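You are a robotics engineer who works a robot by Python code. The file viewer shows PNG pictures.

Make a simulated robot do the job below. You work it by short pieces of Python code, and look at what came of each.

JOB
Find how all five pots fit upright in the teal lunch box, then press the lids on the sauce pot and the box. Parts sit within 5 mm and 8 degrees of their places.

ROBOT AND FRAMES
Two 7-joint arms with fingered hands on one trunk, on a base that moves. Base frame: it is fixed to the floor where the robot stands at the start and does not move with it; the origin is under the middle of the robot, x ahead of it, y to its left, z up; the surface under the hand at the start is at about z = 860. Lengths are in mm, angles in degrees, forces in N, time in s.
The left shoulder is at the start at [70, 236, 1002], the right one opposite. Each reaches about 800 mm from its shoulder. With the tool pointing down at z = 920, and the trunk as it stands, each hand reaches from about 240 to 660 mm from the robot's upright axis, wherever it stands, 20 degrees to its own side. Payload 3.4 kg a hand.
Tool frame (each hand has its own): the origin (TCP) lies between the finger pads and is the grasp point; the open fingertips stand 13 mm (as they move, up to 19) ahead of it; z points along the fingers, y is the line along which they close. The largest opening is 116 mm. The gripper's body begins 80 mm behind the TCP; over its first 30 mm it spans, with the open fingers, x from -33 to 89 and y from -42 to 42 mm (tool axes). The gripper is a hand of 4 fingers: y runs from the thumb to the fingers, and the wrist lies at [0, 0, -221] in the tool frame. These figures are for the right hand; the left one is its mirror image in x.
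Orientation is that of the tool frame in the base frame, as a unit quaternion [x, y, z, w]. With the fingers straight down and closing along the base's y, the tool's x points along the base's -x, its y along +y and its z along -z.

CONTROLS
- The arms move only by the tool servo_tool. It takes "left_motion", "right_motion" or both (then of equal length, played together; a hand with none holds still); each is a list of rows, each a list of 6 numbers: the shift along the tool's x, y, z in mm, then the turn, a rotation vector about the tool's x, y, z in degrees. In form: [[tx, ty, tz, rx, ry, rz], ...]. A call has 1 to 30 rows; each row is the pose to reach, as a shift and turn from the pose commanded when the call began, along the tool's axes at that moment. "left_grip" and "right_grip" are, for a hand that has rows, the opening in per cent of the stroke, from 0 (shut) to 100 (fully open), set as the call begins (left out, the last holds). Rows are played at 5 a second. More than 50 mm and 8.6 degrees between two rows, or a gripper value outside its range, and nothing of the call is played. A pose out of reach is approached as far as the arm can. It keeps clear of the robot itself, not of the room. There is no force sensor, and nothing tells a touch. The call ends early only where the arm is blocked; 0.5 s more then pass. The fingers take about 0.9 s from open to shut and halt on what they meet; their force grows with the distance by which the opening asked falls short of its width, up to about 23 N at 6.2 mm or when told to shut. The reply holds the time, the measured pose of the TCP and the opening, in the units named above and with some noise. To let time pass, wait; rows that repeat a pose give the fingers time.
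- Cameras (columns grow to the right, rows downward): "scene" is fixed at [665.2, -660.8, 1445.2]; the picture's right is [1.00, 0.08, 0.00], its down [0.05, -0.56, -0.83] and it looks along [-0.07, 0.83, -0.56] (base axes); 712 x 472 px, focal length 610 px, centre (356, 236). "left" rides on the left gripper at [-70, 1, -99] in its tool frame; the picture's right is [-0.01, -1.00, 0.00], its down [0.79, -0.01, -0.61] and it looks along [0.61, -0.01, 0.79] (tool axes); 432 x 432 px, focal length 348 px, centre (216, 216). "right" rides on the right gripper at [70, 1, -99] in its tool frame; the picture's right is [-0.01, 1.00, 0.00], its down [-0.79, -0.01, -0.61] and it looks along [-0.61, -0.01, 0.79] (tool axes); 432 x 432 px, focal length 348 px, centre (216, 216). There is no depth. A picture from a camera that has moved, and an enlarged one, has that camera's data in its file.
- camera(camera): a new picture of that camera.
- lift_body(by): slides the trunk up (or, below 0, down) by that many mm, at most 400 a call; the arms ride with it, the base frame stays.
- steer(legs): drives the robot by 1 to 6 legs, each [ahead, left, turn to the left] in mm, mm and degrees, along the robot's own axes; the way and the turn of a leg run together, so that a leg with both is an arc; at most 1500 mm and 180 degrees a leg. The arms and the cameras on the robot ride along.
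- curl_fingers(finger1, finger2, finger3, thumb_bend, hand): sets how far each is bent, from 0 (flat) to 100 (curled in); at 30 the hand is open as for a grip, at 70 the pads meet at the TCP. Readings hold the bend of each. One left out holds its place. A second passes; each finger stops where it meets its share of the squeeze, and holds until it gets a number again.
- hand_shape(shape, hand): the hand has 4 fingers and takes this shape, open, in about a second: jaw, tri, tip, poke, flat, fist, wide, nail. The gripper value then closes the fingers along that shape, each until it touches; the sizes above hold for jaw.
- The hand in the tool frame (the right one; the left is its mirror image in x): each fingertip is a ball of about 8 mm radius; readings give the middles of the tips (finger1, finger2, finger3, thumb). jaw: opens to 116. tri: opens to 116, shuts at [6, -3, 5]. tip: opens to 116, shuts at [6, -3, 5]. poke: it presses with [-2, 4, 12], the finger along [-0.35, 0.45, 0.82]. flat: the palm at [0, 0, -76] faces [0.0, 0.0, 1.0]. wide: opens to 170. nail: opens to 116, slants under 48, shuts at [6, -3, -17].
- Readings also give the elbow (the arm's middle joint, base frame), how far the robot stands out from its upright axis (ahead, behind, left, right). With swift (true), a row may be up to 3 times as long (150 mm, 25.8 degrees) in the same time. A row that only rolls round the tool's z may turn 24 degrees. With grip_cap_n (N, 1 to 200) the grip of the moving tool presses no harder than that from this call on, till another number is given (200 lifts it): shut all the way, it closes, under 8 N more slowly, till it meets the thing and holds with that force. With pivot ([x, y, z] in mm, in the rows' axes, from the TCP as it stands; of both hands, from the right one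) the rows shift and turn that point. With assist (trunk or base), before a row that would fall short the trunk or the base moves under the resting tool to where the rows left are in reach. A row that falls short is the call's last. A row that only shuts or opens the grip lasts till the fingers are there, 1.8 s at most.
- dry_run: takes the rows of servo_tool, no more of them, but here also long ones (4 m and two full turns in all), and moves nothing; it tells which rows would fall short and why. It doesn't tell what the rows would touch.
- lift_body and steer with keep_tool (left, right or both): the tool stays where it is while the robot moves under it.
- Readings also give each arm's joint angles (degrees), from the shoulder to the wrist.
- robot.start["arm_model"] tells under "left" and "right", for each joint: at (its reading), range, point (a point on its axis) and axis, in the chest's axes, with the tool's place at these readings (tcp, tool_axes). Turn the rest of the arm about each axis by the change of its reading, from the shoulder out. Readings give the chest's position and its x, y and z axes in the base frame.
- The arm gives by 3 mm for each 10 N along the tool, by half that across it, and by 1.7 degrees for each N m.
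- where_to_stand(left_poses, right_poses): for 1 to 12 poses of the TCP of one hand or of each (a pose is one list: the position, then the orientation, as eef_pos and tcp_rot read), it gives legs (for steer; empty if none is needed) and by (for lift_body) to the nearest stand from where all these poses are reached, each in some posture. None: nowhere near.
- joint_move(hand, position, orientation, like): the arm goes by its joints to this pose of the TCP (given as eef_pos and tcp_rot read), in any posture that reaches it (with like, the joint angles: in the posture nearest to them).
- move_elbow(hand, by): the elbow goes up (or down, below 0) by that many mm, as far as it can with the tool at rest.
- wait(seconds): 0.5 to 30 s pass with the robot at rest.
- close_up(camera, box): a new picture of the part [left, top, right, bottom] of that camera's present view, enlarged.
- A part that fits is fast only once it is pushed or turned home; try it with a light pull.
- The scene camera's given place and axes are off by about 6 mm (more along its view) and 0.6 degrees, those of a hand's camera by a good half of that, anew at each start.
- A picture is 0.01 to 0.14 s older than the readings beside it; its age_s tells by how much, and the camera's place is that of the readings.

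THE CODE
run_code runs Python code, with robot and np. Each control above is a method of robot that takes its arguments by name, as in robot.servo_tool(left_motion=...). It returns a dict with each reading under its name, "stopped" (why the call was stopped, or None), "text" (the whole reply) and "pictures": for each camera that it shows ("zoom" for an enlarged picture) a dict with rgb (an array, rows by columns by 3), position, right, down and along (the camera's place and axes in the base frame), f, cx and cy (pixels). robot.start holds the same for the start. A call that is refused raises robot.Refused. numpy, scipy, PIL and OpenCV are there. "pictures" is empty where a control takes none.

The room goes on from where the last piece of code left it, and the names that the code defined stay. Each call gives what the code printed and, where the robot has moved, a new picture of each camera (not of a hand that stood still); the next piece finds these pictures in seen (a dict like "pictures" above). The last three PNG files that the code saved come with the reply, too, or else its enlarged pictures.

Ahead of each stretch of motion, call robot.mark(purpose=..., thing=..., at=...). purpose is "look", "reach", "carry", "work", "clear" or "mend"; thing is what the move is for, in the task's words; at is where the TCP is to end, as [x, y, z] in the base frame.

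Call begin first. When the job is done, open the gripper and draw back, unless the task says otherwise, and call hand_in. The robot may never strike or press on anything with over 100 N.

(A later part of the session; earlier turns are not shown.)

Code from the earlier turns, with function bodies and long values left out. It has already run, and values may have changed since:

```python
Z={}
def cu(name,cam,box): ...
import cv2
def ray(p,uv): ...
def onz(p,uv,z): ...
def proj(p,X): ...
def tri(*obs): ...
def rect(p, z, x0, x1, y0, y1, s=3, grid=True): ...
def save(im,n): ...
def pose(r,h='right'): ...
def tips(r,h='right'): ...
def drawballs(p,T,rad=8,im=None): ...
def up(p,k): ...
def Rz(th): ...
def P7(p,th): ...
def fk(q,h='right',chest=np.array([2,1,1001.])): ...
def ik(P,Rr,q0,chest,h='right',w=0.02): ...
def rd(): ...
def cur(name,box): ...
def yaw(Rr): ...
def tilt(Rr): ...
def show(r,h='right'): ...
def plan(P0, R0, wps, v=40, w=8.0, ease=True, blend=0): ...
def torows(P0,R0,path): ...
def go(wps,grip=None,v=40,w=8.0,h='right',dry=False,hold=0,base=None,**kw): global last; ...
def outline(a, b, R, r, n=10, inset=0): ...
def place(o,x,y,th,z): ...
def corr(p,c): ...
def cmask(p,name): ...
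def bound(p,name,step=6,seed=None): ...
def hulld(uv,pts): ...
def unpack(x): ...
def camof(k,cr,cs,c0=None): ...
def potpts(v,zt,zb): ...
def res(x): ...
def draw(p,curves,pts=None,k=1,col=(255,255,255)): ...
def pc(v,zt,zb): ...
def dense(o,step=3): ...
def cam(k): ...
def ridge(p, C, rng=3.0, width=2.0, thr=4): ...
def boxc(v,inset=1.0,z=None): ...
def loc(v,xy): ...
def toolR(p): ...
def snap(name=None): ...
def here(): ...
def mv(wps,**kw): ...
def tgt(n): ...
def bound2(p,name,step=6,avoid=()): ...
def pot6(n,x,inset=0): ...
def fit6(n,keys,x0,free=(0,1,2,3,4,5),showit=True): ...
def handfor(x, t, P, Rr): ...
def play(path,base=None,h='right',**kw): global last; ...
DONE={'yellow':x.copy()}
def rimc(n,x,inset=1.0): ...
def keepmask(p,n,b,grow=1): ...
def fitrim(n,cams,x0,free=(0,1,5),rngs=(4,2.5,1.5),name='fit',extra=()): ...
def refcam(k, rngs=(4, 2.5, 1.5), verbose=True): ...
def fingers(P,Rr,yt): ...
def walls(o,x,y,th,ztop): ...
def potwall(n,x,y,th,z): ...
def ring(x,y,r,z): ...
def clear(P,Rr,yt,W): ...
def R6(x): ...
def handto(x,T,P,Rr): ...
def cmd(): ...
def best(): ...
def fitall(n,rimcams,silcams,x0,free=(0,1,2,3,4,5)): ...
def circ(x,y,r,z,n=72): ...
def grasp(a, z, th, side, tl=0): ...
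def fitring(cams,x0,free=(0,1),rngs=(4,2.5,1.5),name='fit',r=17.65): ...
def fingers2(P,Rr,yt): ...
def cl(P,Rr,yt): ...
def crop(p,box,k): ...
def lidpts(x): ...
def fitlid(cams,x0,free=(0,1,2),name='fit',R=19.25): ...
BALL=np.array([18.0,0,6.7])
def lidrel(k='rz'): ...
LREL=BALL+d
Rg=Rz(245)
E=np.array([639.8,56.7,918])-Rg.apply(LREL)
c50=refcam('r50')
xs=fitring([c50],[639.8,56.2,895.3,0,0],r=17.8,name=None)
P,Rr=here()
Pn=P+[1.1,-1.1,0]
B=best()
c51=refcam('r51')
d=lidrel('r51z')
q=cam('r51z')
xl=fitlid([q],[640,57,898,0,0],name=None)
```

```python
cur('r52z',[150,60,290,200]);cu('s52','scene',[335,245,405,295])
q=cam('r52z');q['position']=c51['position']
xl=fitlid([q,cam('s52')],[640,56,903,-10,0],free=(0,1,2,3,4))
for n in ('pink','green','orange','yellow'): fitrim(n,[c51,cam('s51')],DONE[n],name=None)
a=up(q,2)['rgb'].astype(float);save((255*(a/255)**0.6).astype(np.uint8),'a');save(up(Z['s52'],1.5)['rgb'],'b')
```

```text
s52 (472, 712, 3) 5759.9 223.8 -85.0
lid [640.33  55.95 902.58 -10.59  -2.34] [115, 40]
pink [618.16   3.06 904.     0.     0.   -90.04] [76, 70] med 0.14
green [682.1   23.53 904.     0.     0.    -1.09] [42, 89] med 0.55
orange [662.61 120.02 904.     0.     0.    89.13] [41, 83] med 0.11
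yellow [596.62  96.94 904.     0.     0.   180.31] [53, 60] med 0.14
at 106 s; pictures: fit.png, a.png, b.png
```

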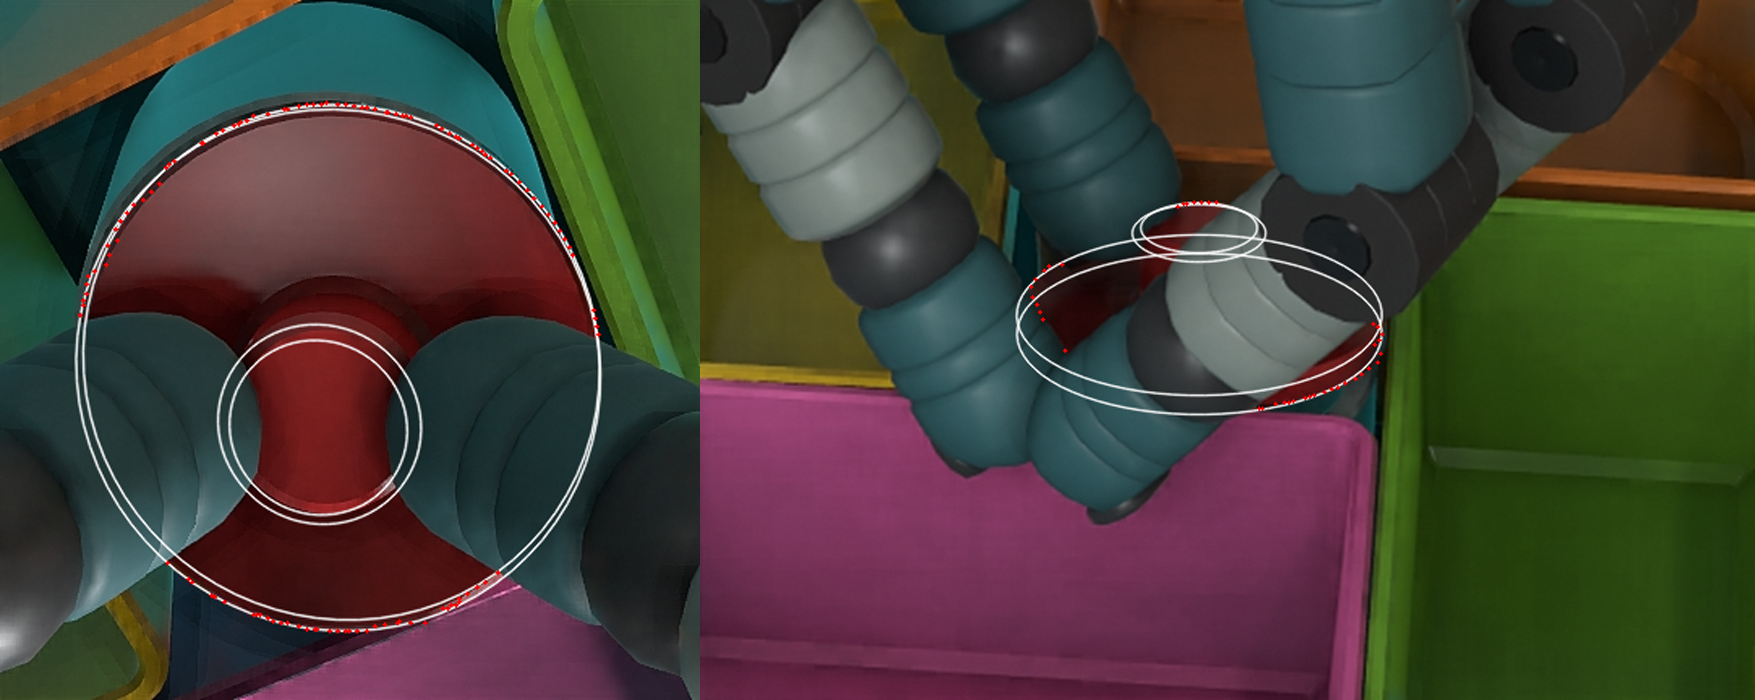

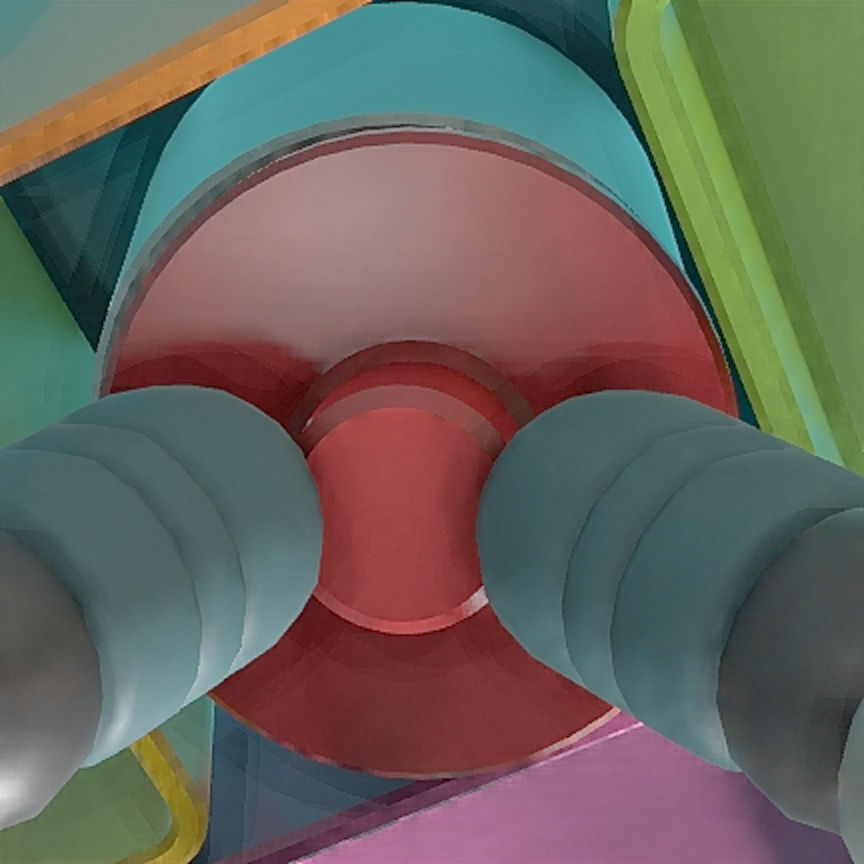

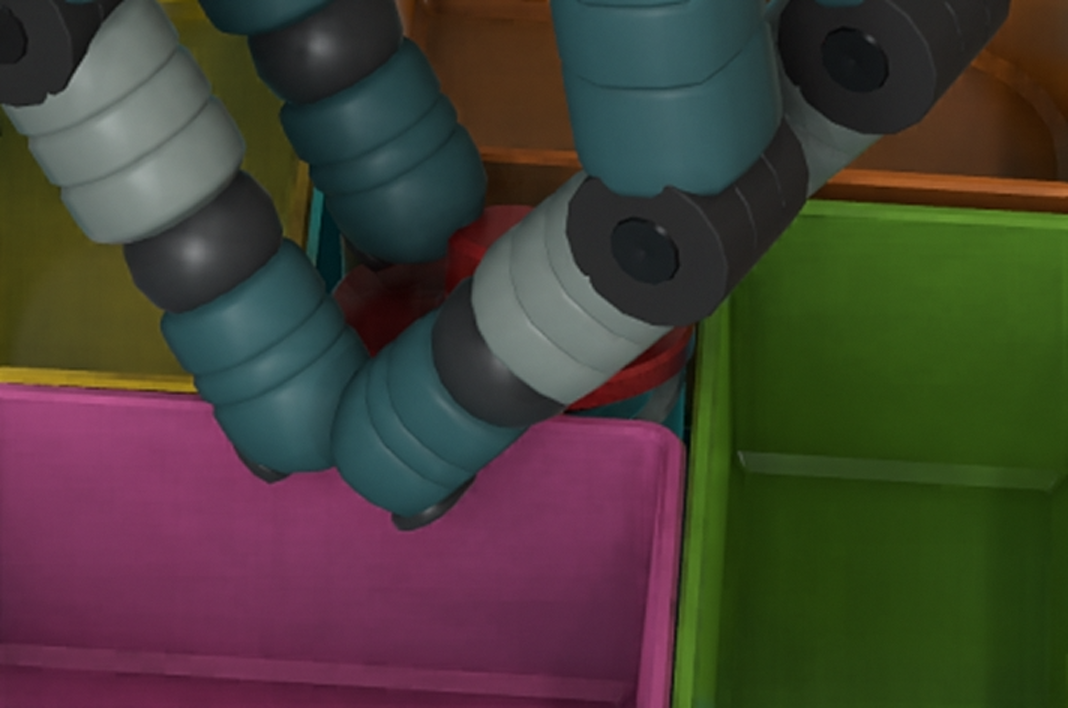

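```python
robot.mark(purpose='mend',thing='lid of the sauce pot',at=[634,42,914])
P,Rr=here()
r=play([(P+dd,Rr) for dd in ([-0.3,1.0,2.5],[-0.6,2.5,2.5],[-0.6,2.5,1.0],[-0.6,2.5,0])])
def lidcheck(k):
    B=best();snap('r'+k);c=refcam('r'+k);cur('r'+k+'z',[150,55,290,195]);cu('s'+k,'scene',[335,245,405,295])
    q=cam('r'+k+'z');q['position']=c['position']
    xl=fitlid([q,cam('s'+k)],[640,57,899,-3,0],free=(0,1,2,3,4),name=None)
    a=draw(q,[circ(639.8,56.2,19.15,869.3)],k=1.6).astype(float)
    save(np.hstack([(255*(a/255)**0.6).astype(np.uint8),cv2.resize(Z['s'+k]['rgb'],(1042,691),interpolation=cv2.INTER_CUBIC)]),'a');return xl
xl=lidcheck('53')
```

```text
stop None t 107.3 P [633.4  41.3 918.1] yaw 245.1 tilt [0.45 0.15] gap 8.6 q [98.2, 29.3, -108.9, 117.0, -90.7, 73.2, -68.5]
   tips [[18.7, 10.0, 3.1], [-19.0, 4.9, 4.3], [-19.5, -6.0, 4.0], [19.1, -13.6, 4.4]] [69.0, 71.0, 71.0, 65.0]
   by camera [637.19  42.13 918.35] yaw 245.03 [0.27 0.29]
   cam [637.19  42.13 918.35] read [633.4  41.3 918.1] cmd [633.87  41.89 914.2 ]
r53 camera shift [-2.16 -0.33 -0.8 ] [13, 57, 44, 78, 44]
s53 (472, 712, 3) 5759.9 223.8 -85.0
lid [640.86  57.15 902.75 -10.29  -0.39] [120, 38]
at 107 s; pictures: scene, a.png
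```

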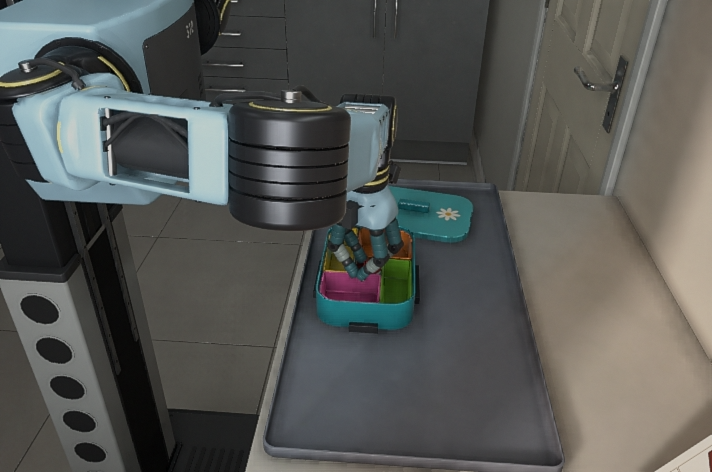

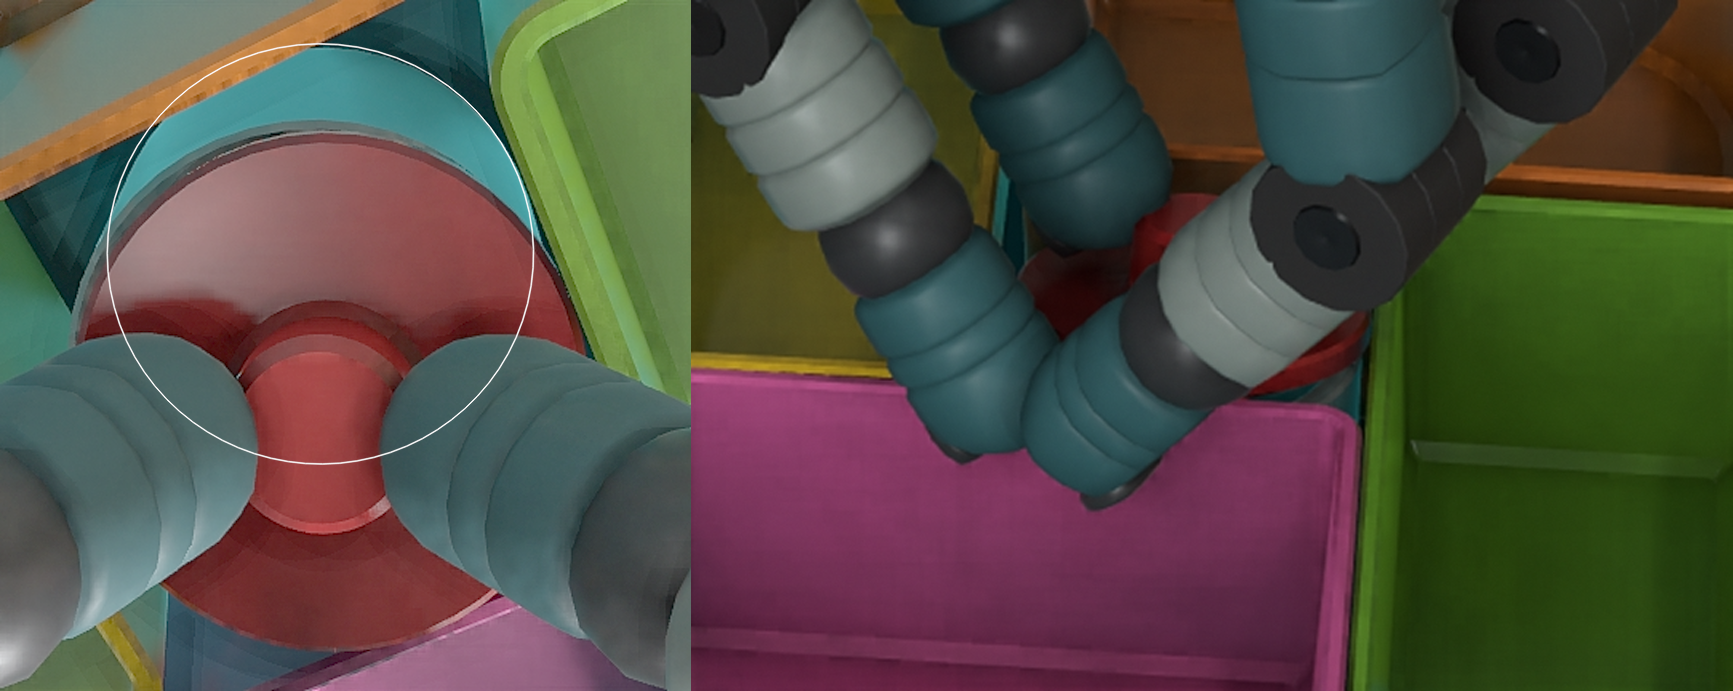

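```python
cu('s54','scene',[320,225,430,325]);c53=refcam('r53')
for n in ('pink','green','orange','yellow'):
    fitrim(n,[cam('s51')],DONE[n],name=None);fitrim(n,[cam('s54')],DONE[n],name=None);fitrim(n,[c53],DONE[n],name=None)
cur('r54z',[120,120,330,330]);q=cam('r54z');q['position']=c53['position']
a=draw(q,[rimc(n,DONE[n],0) for n in DONE],k=2).astype(float);save((255*(a/255)**0.6).astype(np.uint8),'a')
q=cam('r53z');q['position']=c53['position'];a=rect(q,903.5,610,675,25,90,s=12).astype(float);save((255*(a/255)**0.6).astype(np.uint8),'b')
```

```text
s54 (472, 712, 3) 2879.9 266.3 51.9
r53 camera shift [-2.16 -0.33 -0.8 ] [13, 57, 44, 78, 44]
pink [618.24   2.37 904.     0.     0.   -90.01] [72] med 0.11
pink [618.26   3.29 904.     0.     0.   -90.08] [73] med 0.11
pink [618.13   1.49 904.     0.     0.   -89.25] [66] med 0.21
green [681.83  23.57 904.     0.     0.    -0.07] [92] med 0.36
green [681.74  23.55 904.     0.     0.    -0.3 ] [89] med 0.26
green [681.85  23.44 904.     0.     0.    -0.14] [44] med 0.16
orange [662.64 119.88 904.     0.     0.    89.42] [84] med 0.08
orange [662.7  119.86 904.     0.     0.    89.4 ] [85] med 0.12
orange [662.52 119.78 904.     0.     0.    89.06] [44] med 0.06
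yellow [596.5   96.86 904.     0.     0.   180.33] [59] med 0.15
yellow [596.6   97.63 904.     0.     0.   180.28] [69] med 0.23
yellow [596.74  97.53 904.     0.     0.   180.14] [57] med 0.13
at 107 s; pictures: a.png, b.png
```

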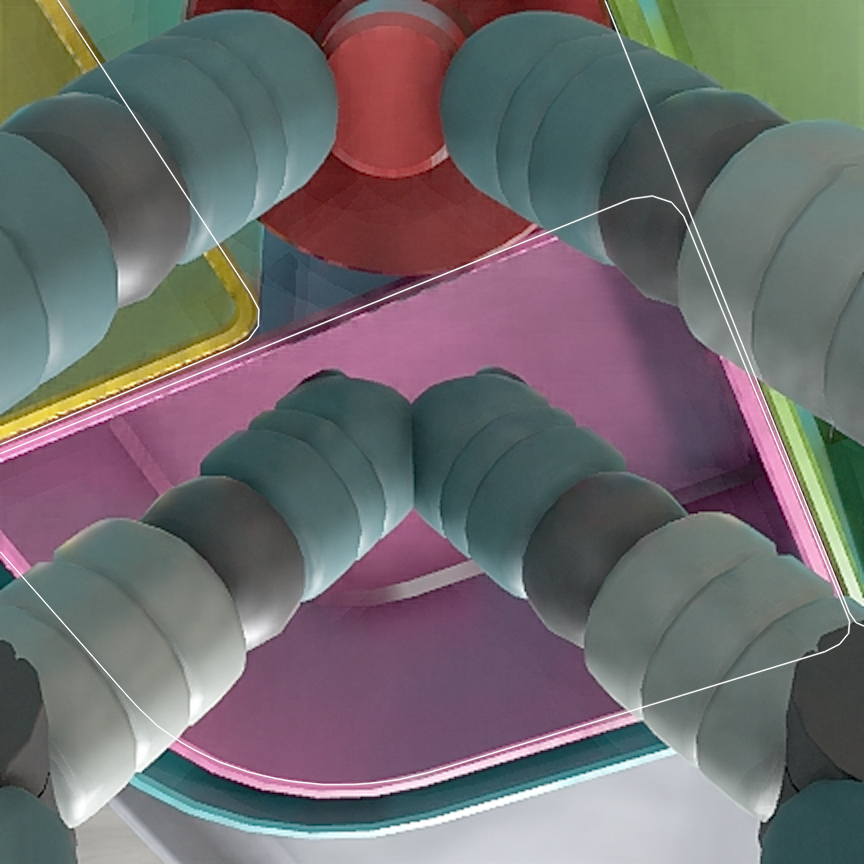

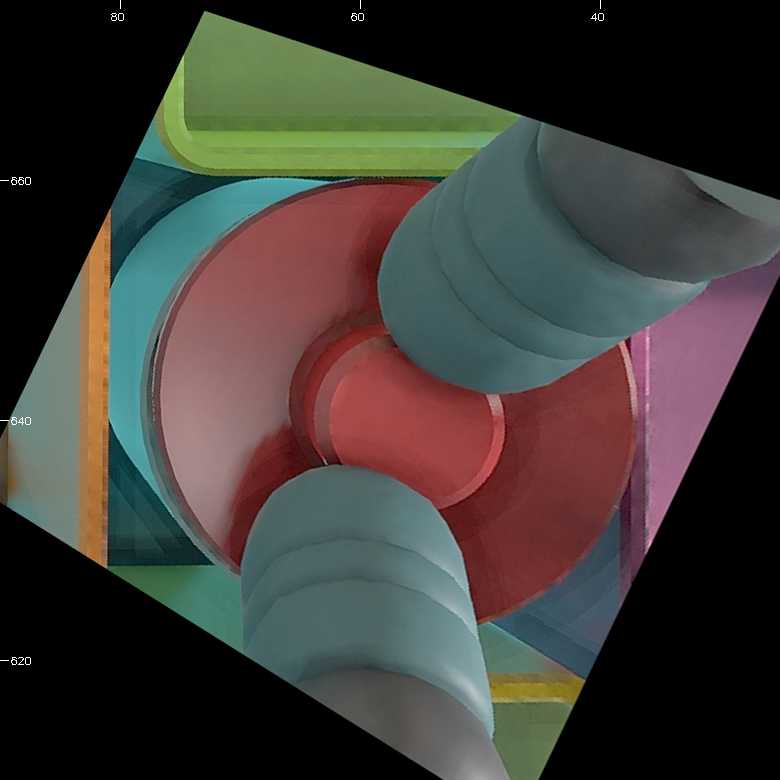

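```python
P,Rr=here()
r=play([(P+dd,Rr) for dd in ([0,0,5],[-0.8,0.6,8.5])])
xl=lidcheck('55')
c55=refcam('r55');cu('s56','scene',[320,225,430,325])
for n in ('pink','green'): fitrim(n,[cam('s56')],DONE[n],name=None);fitrim(n,[c55],DONE[n],name=None)
q=cam('r55z');q['position']=c55['position'];a=rect(q,903.5,610,675,25,90,s=12).astype(float);save((255*(a/255)**0.6).astype(np.uint8),'b')
```

```text
stop None t 108.3 P [635.4  42.8 921.2] yaw 245.0 tilt [ 0.12 -0.19] gap 5.1 q [98.5, 29.1, -108.5, 117.1, -90.1, 73.9, -68.4]
   tips [[18.7, 6.7, 3.2], [-19.0, 4.9, 4.3], [-18.7, -7.1, 3.8], [18.7, -9.0, 3.4]] [72.0, 71.0, 71.0, 68.0]
   by camera [635.77  43.25 921.05] yaw 245.05 [0.07 0.01]
   cam [635.77  43.25 921.05] read [635.4  42.8 921.2] cmd [632.8   42.34 923.18]
r55 camera shift [-1.29 -1.41 -0.67] [14, 48, 40, 69, 43]
s55 (472, 712, 3) 5759.9 223.8 -85.0
lid [641.14  57.73 899.26   2.78  -3.47] [110, 53]
r55 camera shift [-1.29 -1.41 -0.67] [14, 48, 40, 69, 43]
s56 (472, 712, 3) 2879.9 266.3 51.9
pink [618.52   2.91 904.     0.     0.   -90.16] [74] med 0.12
pink [618.24   3.35 904.     0.     0.   -90.3 ] [71] med 0.13
green [682.38  23.76 904.     0.     0.    -0.65] [97] med 0.34
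green [682.12  23.35 904.     0.     0.    -2.36] [43] med 0.24
at 108 s; pictures: scene, right, a.png, b.png
```

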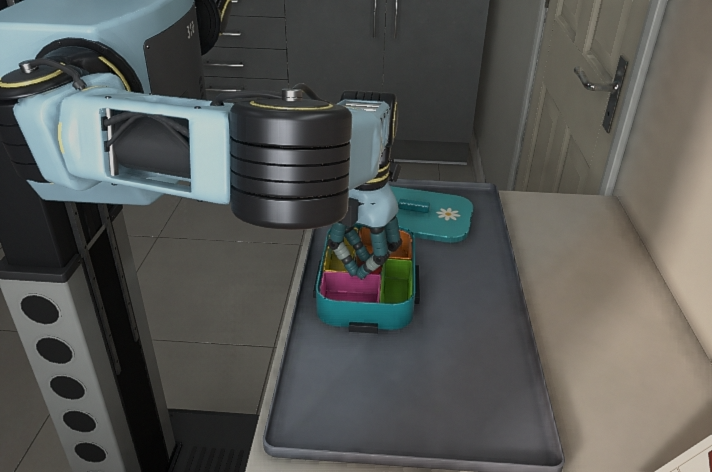

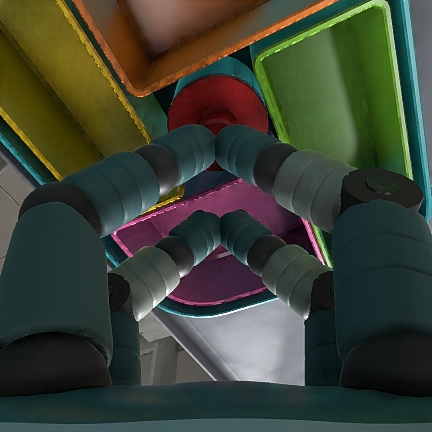

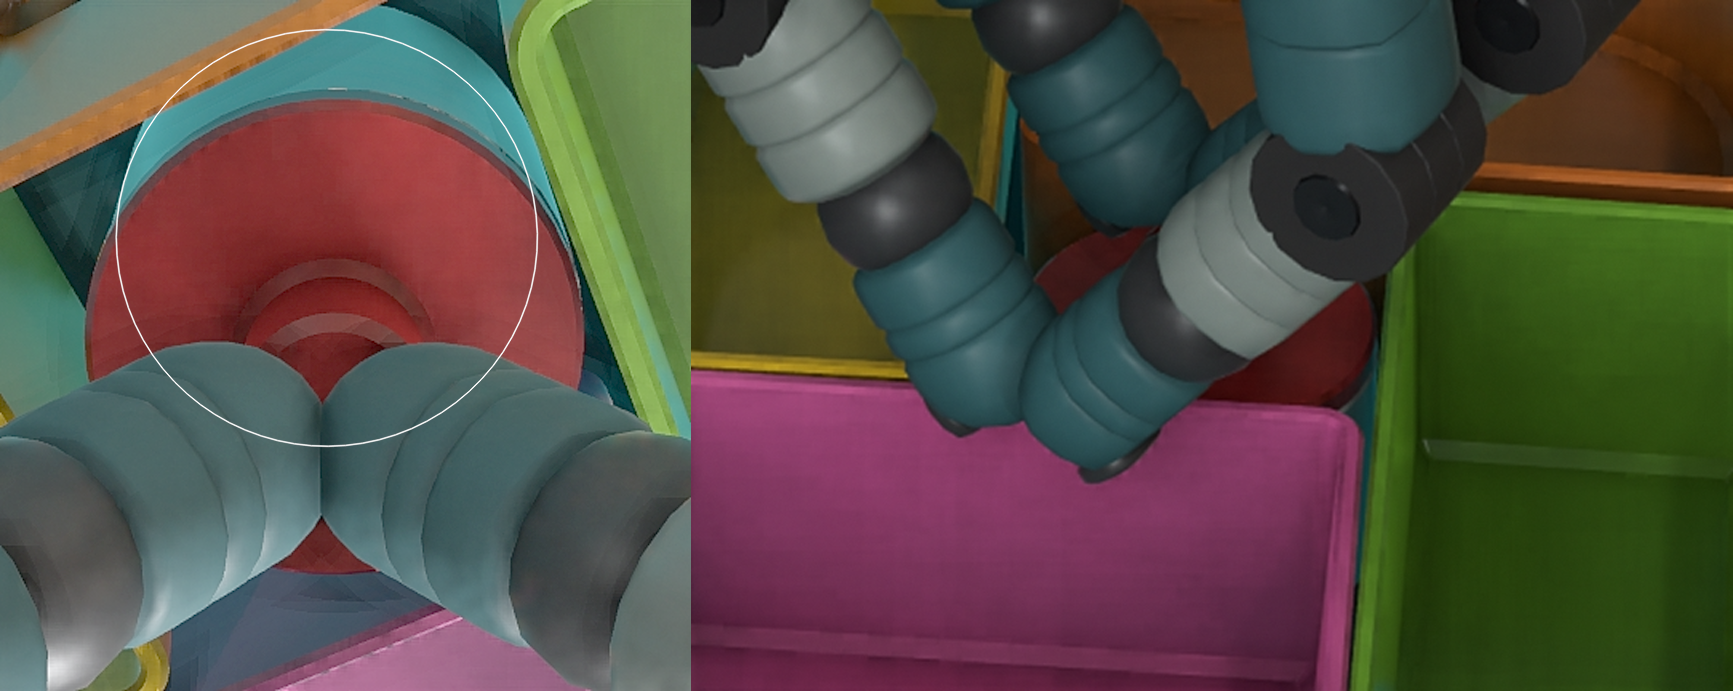

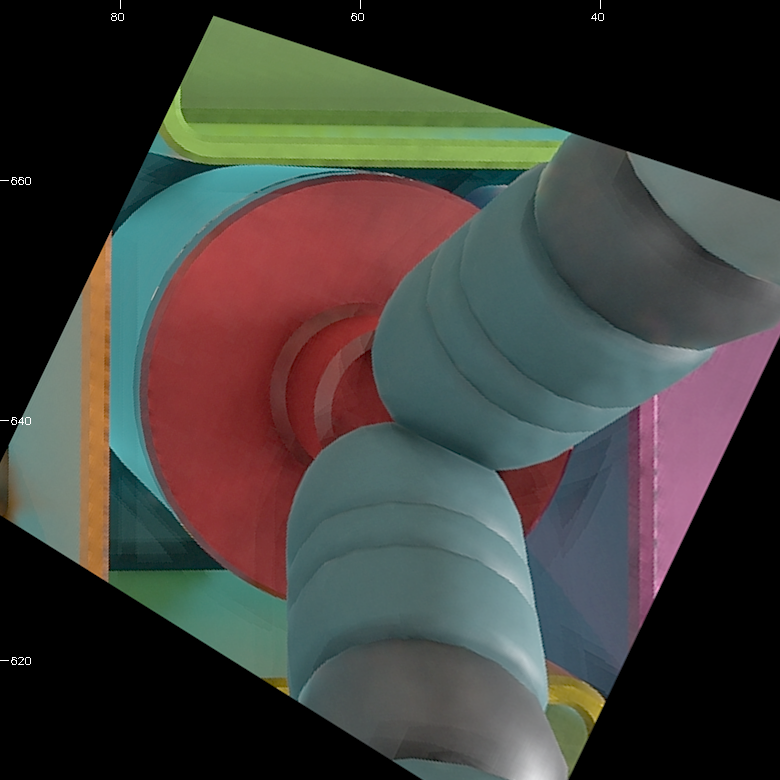

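```python
cur('r57z',[165,45,275,155]);q=cam('r57z');q['position']=c55['position']
xl=fitlid([q,cam('s55')],[641,57.7,899,0,0],free=(0,1,2),name=None)
xl=fitlid([q],xl,free=(0,1),name=None)
def gam(a,g=0.6): return (255*(a.astype(float)/255)**g).astype(np.uint8)
a=draw(q,[circ(xl[0],xl[1],19.15,xl[2]-3.5),circ(xl[0],xl[1],18.8,869.5)],k=2)
save(np.hstack([gam(up(q,2)['rgb']),gam(a)]),'a')
p=crop(cam('s55'),(200,130,500,320),3)
save(np.hstack([gam(p['rgb']),gam(draw(p,[circ(xl[0],xl[1],19.15,xl[2]-3.5)]))]),'b')
P,Rr=here();print('lid from the balls',Rr.inv().apply(xl[:3]-(P+c55['position']-cam('r55')['position']))-BALL)
```

```text
lid [641.06  57.5  899.01   0.     0.  ] [127, 53]
lid [641.04  57.5  899.01   0.     0.  ] [127]
lid from the balls [-1.05 -0.68 14.67]
at 108 s; pictures: a.png, b.png
```

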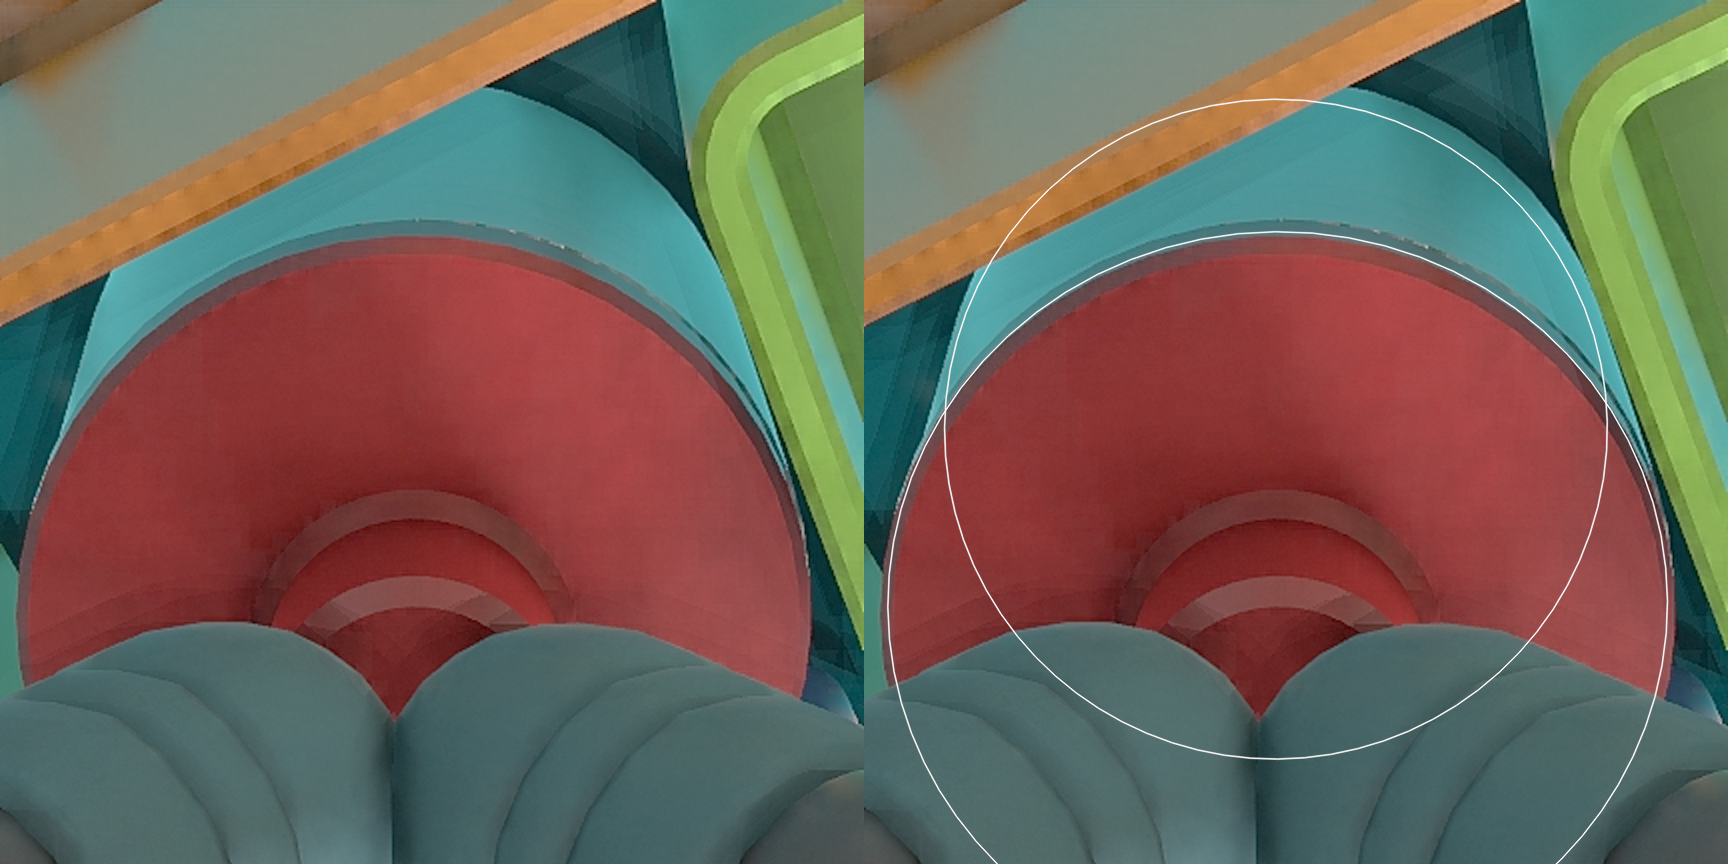

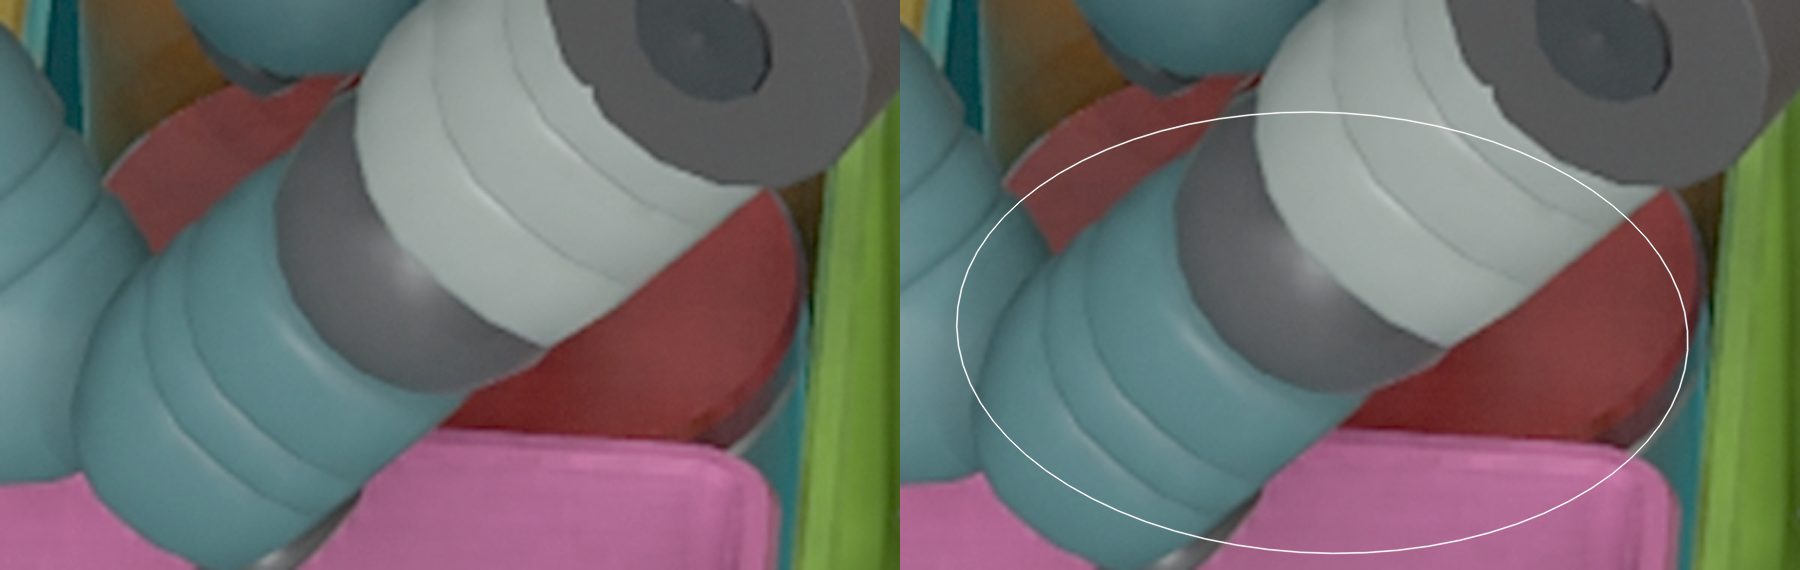

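```python
robot.mark(purpose='work',thing='lid of the sauce pot',at=[633.5,41.5,918])
P,Rr=here();D=np.array([0,-0.7,0])
r=play([(P+D+[0,0,dz],Rr) for dz in (-3,-6,-9,-12,-12,-12)],right_grip=0,grip_cap_n=200)
xl=lidcheck('58')
```

```text
stop None t 109.7 P [632.6  41.6 919.9] yaw 244.9 tilt [0.65 0.69] gap 0.2 q [99.2, 29.4, -109.7, 117.6, -90.6, 72.2, -68.1]
   tips [[19.1, 2.7, 2.0], [-18.6, 5.1, 5.1], [-18.4, -5.4, 4.6], [19.2, -7.0, 4.8]] [73.0, 71.0, 71.0, 71.0]
   by camera [634.34  43.23 918.73] yaw 244.94 [0.7  0.66]
   cam [634.22  43.23 918.54] read [632.6  41.6 919.9] cmd [632.86  41.42 911.13]
r58 camera shift [-2.97 -0.63 -1.3 ] [10, 48, 63, 73, 43]
s58 (472, 712, 3) 5759.9 223.8 -85.0
lid [640.88  57.98 901.03 -14.1    4.63] [101, 46]
at 111 s; pictures: scene, right, a.png
```

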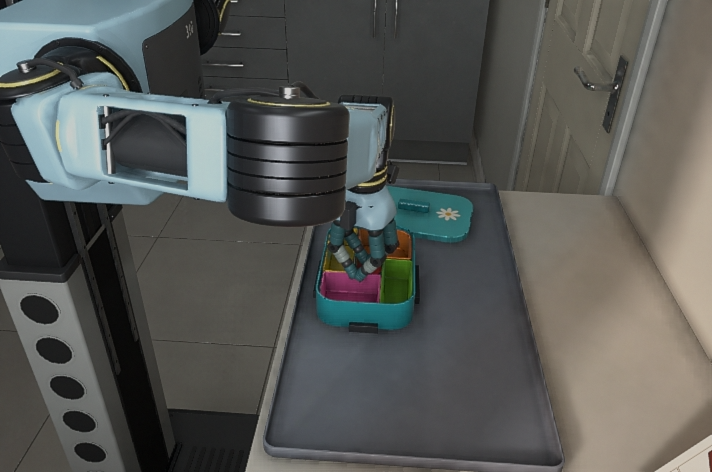

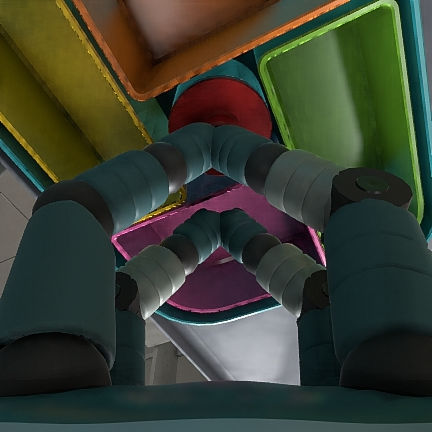

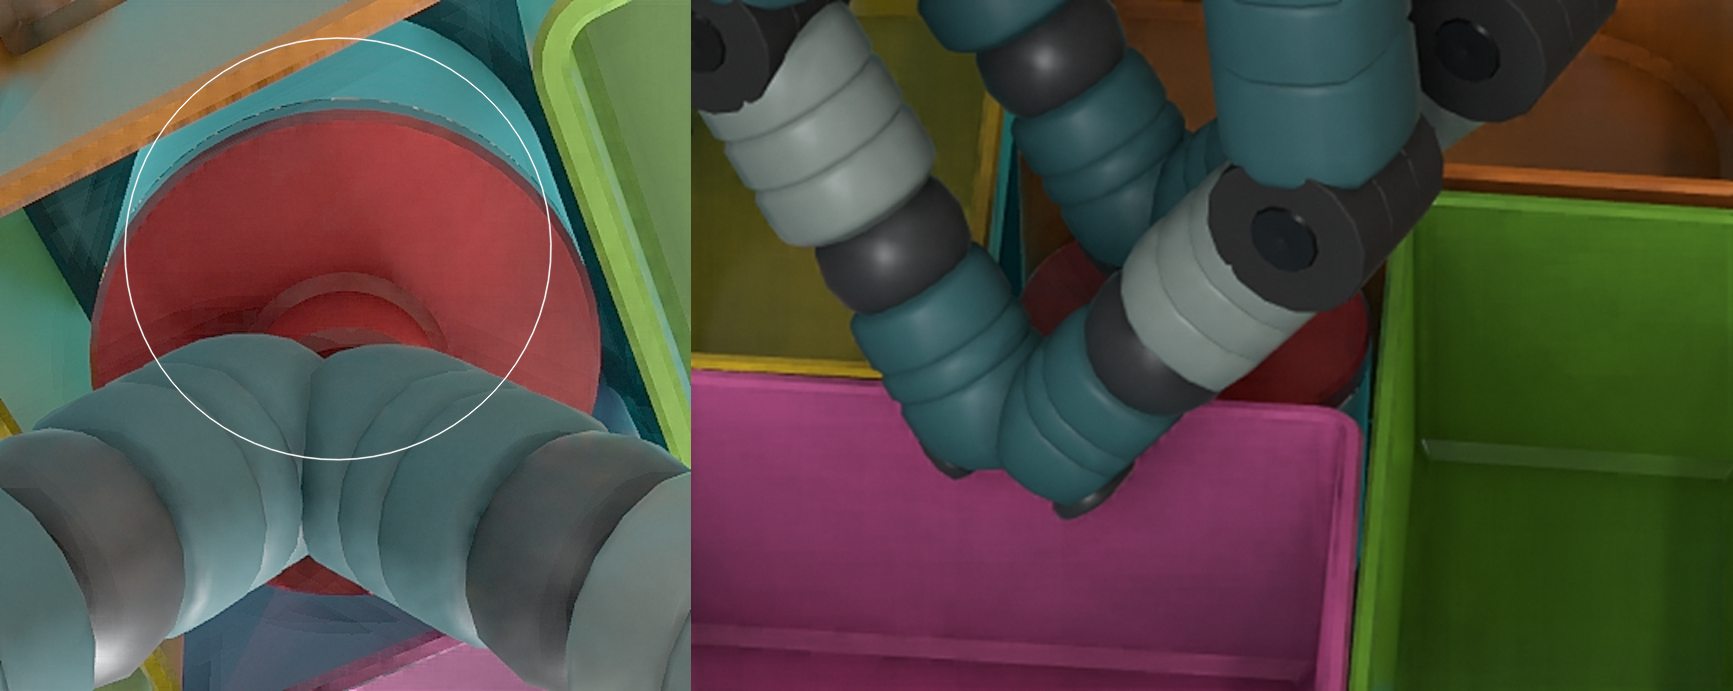

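```python
P,Rr=here()
r=play([(P+[0,0,dz],Rr) for dz in (-3,-3)])
robot.mark(purpose='clear',thing='lid of the sauce pot',at=[635,50,965])
P,Rr=here()
r=play([(P+dd,Rr) for dd in ([0,0,6],[0,0,14],[0,0,30],[2,8,56])])
snap('r59');c59=refcam('r59');cur('r59z',[150,10,290,150]);q=cam('r59z');q['position']=c59['position'];cu('s59','scene',[320,225,430,325])
xl=fitlid([q,cam('s59')],[641,57.7,899,0,0],free=(0,1,2),name=None)
save(np.hstack([gam(up(q,1.6)['rgb']),cv2.resize(Z['s59']['rgb'],(1042,691),interpolation=cv2.INTER_CUBIC)]),'a')
for n in DONE: print(fitrim(n,[c59,cam('s59')],DONE[n],name=None)[[0,1,5]]-np.r_[tgt(n)])
# handle corners
A_=cam('s_lid');B_=cam('r2_l')
for n,a,b in [('top back +x',(427,155),(352/2,541/2)),('top back -x',(285,136),(566/2,559/2)),('base front +x',(418,201),(358/2,464/2)),('base front -x',(278,182),(572/2,480/2)),('shine +x',(420,172),(366/2,502/2)),('shine -x',(282,153),(574/2,520/2))]:
    print(n,*tri((A_,a),(B_,b)))
```

```text
stop None t 111.1 P [634.5  41.7 917.8] yaw 244.9 tilt [0.69 0.84] gap 0.2 q [98.9, 29.3, -109.9, 117.5, -90.9, 71.9, -68.1]
   tips [[18.7, 2.1, 2.2], [-18.6, 5.1, 5.1], [-18.4, -5.4, 4.6], [19.2, -7.0, 4.8]] [73.0, 71.0, 71.0, 71.0]
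   by camera [634.91  43.13 916.46] yaw 245.04 [0.73 0.81]
stop None t 112.4 P [636.9  50.8 962.9] yaw 245.1 tilt [ 0.16 -0.03] gap 0.2 q [102.7, 28.5, -104.9, 117.0, -84.1, 77.2, -68.8]
   tips [[18.9, 2.5, 3.4], [-18.6, 5.1, 5.1], [-18.4, -5.4, 4.6], [18.6, -5.3, 3.8]] [73.0, 71.0, 71.0, 71.0]
   by camera [638.66  51.95 960.61] yaw 245.12 [0.09 0.04]
r59 camera shift [-3.33 -1.3  -0.55] [29, 63, 63, 30, 50]
s59 (472, 712, 3) 2879.9 266.3 51.9
lid [641.52  58.01 898.78   0.     0.  ] [96, 59]
yellow [596.56  97.57 904.     0.     0.   180.56] [62, 105] med 0.18
[-0.17 -0.76  0.09]
green [682.35  24.19 904.     0.     0.    -1.22] [64, 97] med 0.45
[-0.49  0.86 -1.68]
pink [618.55   3.37 904.     0.     0.   -90.05] [31, 95] med 0.17
[ 1.04  0.07 -0.51]
orange [662.03 119.67 904.     0.     0.    89.36] [51, 107] med 0.17
[-0.43  0.8  -1.11]
top back +x [738.22 275.06 889.3 ] [0.0, 0.0]
top back -x [684.75 285.8  888.03] [0.1, 0.1]
base front +x [735.71 259.42 878.33] [0.4, 0.4]
base front -x [682.94 267.09 878.75] [0.1, 0.1]
shine +x [734.57 258.18 891.85] [0.4, 0.4]
shine -x [683.76 268.24 890.8 ] [0.1, 0.1]
at 112 s; pictures: scene, right, a.png
```

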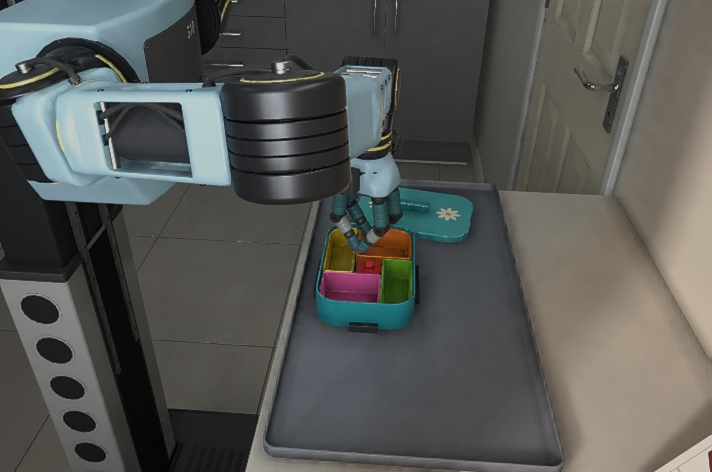

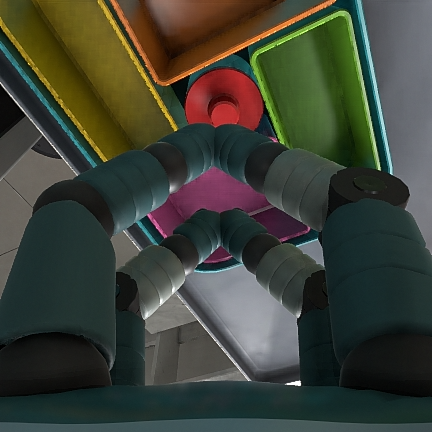

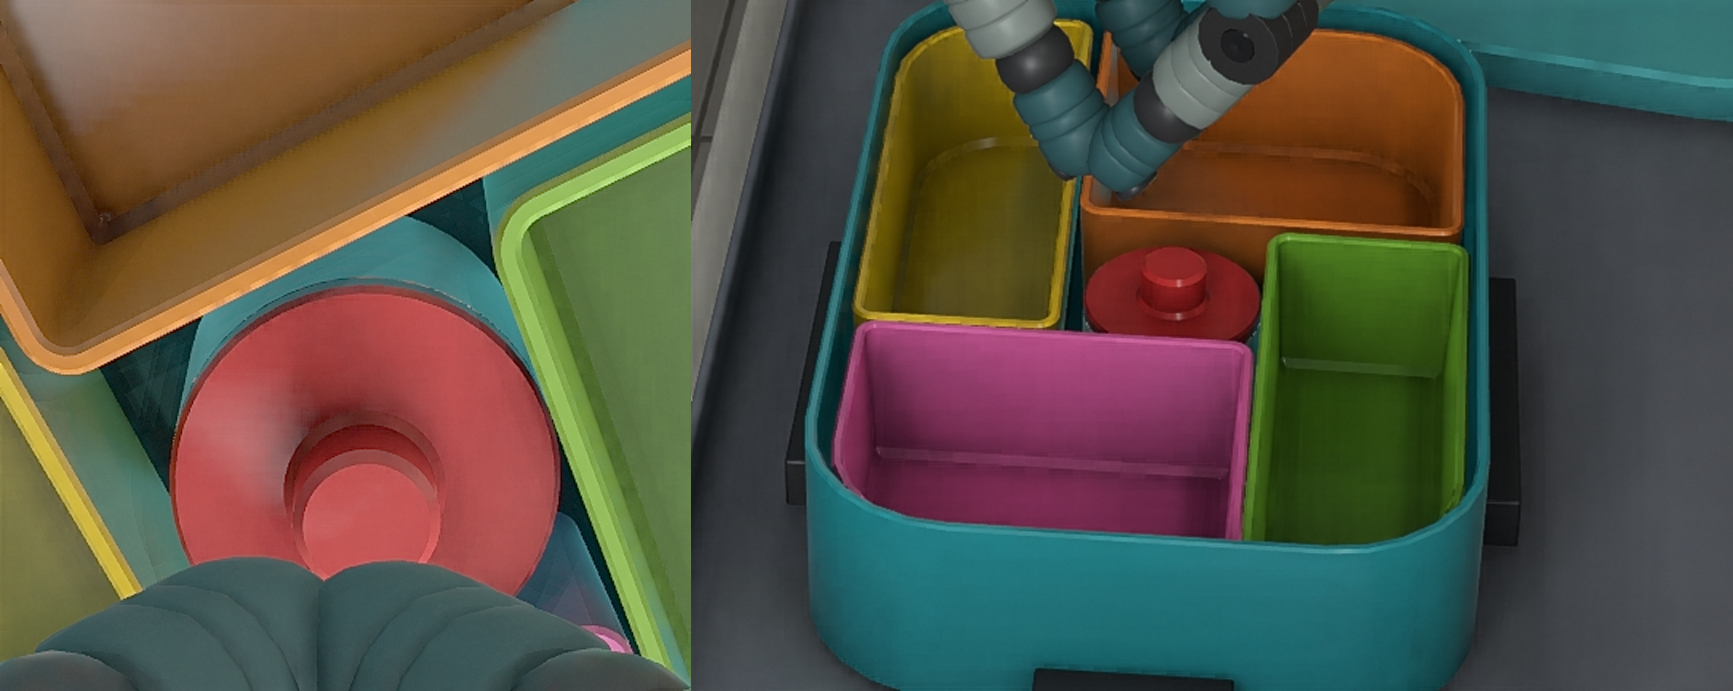

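```python
for n in DONE: DONE[n]=fitrim(n,[c59,cam('s59')],DONE[n],name=None)
LID=np.array([710.2,272.4,-10.8]);th=180+LID[2]
B=best()
wp=[((680,175,968),200),((LID[0]-2,LID[1]-10,950),th+3),((LID[0],LID[1],930),th)]
go(wp,base=B,dry=True,w=8.3);go(wp+[((LID[0],LID[1],892),th)],base=B,dry=True,w=8.3)
```

```text
yellow [596.56  97.57 904.     0.     0.   180.56] [62, 105] med 0.18
green [682.35  24.19 904.     0.     0.    -1.22] [64, 97] med 0.45
pink [618.55   3.37 904.     0.     0.   -90.05] [31, 95] med 0.17
orange [662.03 119.67 904.     0.     0.    89.36] [51, 107] med 0.17
   cam [638.66  51.95 960.61] read [636.9  50.8 962.9] cmd [635.39  50.56 963.73]
11 every row is in reach
right fingertips at the last pose, as now bent (base frame): [[728.0, 265.0, 927.0], [690.0, 271.0, 925.0], [692.0, 280.0, 925.0], [729.0, 274.0, 926.0]]
12 right hand would fall short: row 11, 12 (row 11: joint 2 at its end (1 is at the shoulder); short by 11.0 mm and 1.0 degrees; the last pose is in reach with the trunk moved by -100.0 mm; with assist the robot looks for a place from which the rows are in reach)
right fingertips at the last pose, as now bent (base frame): [[727.0, 265.0, 889.0], [690.0, 270.0, 887.0], [692.0, 280.0, 887.0], [729.0, 274.0, 888.0]]
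at 112 s; pictures: scene
```

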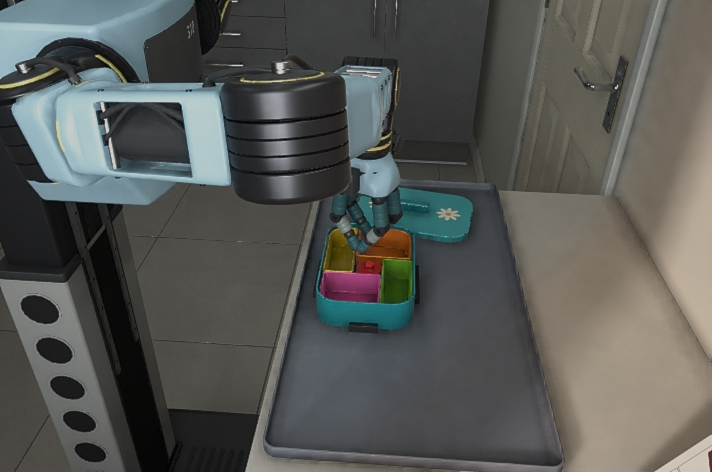

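```python
robot.mark(purpose='reach',thing='lid of the box',at=[710.2,272.4,893.5])
r=go([((685,190,992),195),((LID[0],LID[1],1002),th)],base=B,w=8.3,grip=32)
r=robot.lift_body(by=-70);last=r;show(r)
B=best();snap('r60');Z['l60']=robot.camera(camera='left')['pictures']['left'];cu('s60','scene',[340,150,490,270])
print(robot.dry_run(right_motion=[[0,0,20,0,0,0],[0,0,42,0,0,0]])['text'])
```

```text
stop None t 115.1 P [ 708.4  266.7 1002.9] yaw 170.6 tilt [-0.13 -0.22] gap 37.0 q [101.0, -22.7, -101.2, 48.5, -72.2, 85.6, -11.1]
   tips [[18.6, 25.8, 4.5], [-19.1, 25.6, 4.0], [-18.7, -26.0, 5.4], [19.3, -27.0, 4.7]] [57.0, 57.0, 57.0, 57.0]
stop None t 116.5 P [709.  268.5 933.6] yaw 170.6 tilt [-0.14 -0.33] gap 37.0 q [101.0, -22.9, -101.4, 48.3, -72.1, 85.4, -11.2]
   tips [[18.6, 25.8, 4.5], [-19.1, 25.6, 4.0], [-18.7, -26.0, 5.4], [19.3, -27.0, 4.7]] [57.0, 57.0, 57.0, 57.0]
   cam [710.38 268.74 933.1 ] read [709.  268.5 933.6] cmd [707.91 267.63 932.9 ]
s60 (472, 712, 3) 2399.9 123.9 338.3
every row is in reach
right fingertips at the last pose, as now bent (base frame): [[722.0, 239.0, 886.0], [685.0, 245.0, 887.0], [694.0, 297.0, 886.0], [731.0, 291.0, 886.0]]
at 116 s; pictures: scene, right, left, 455_zoom.png
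```

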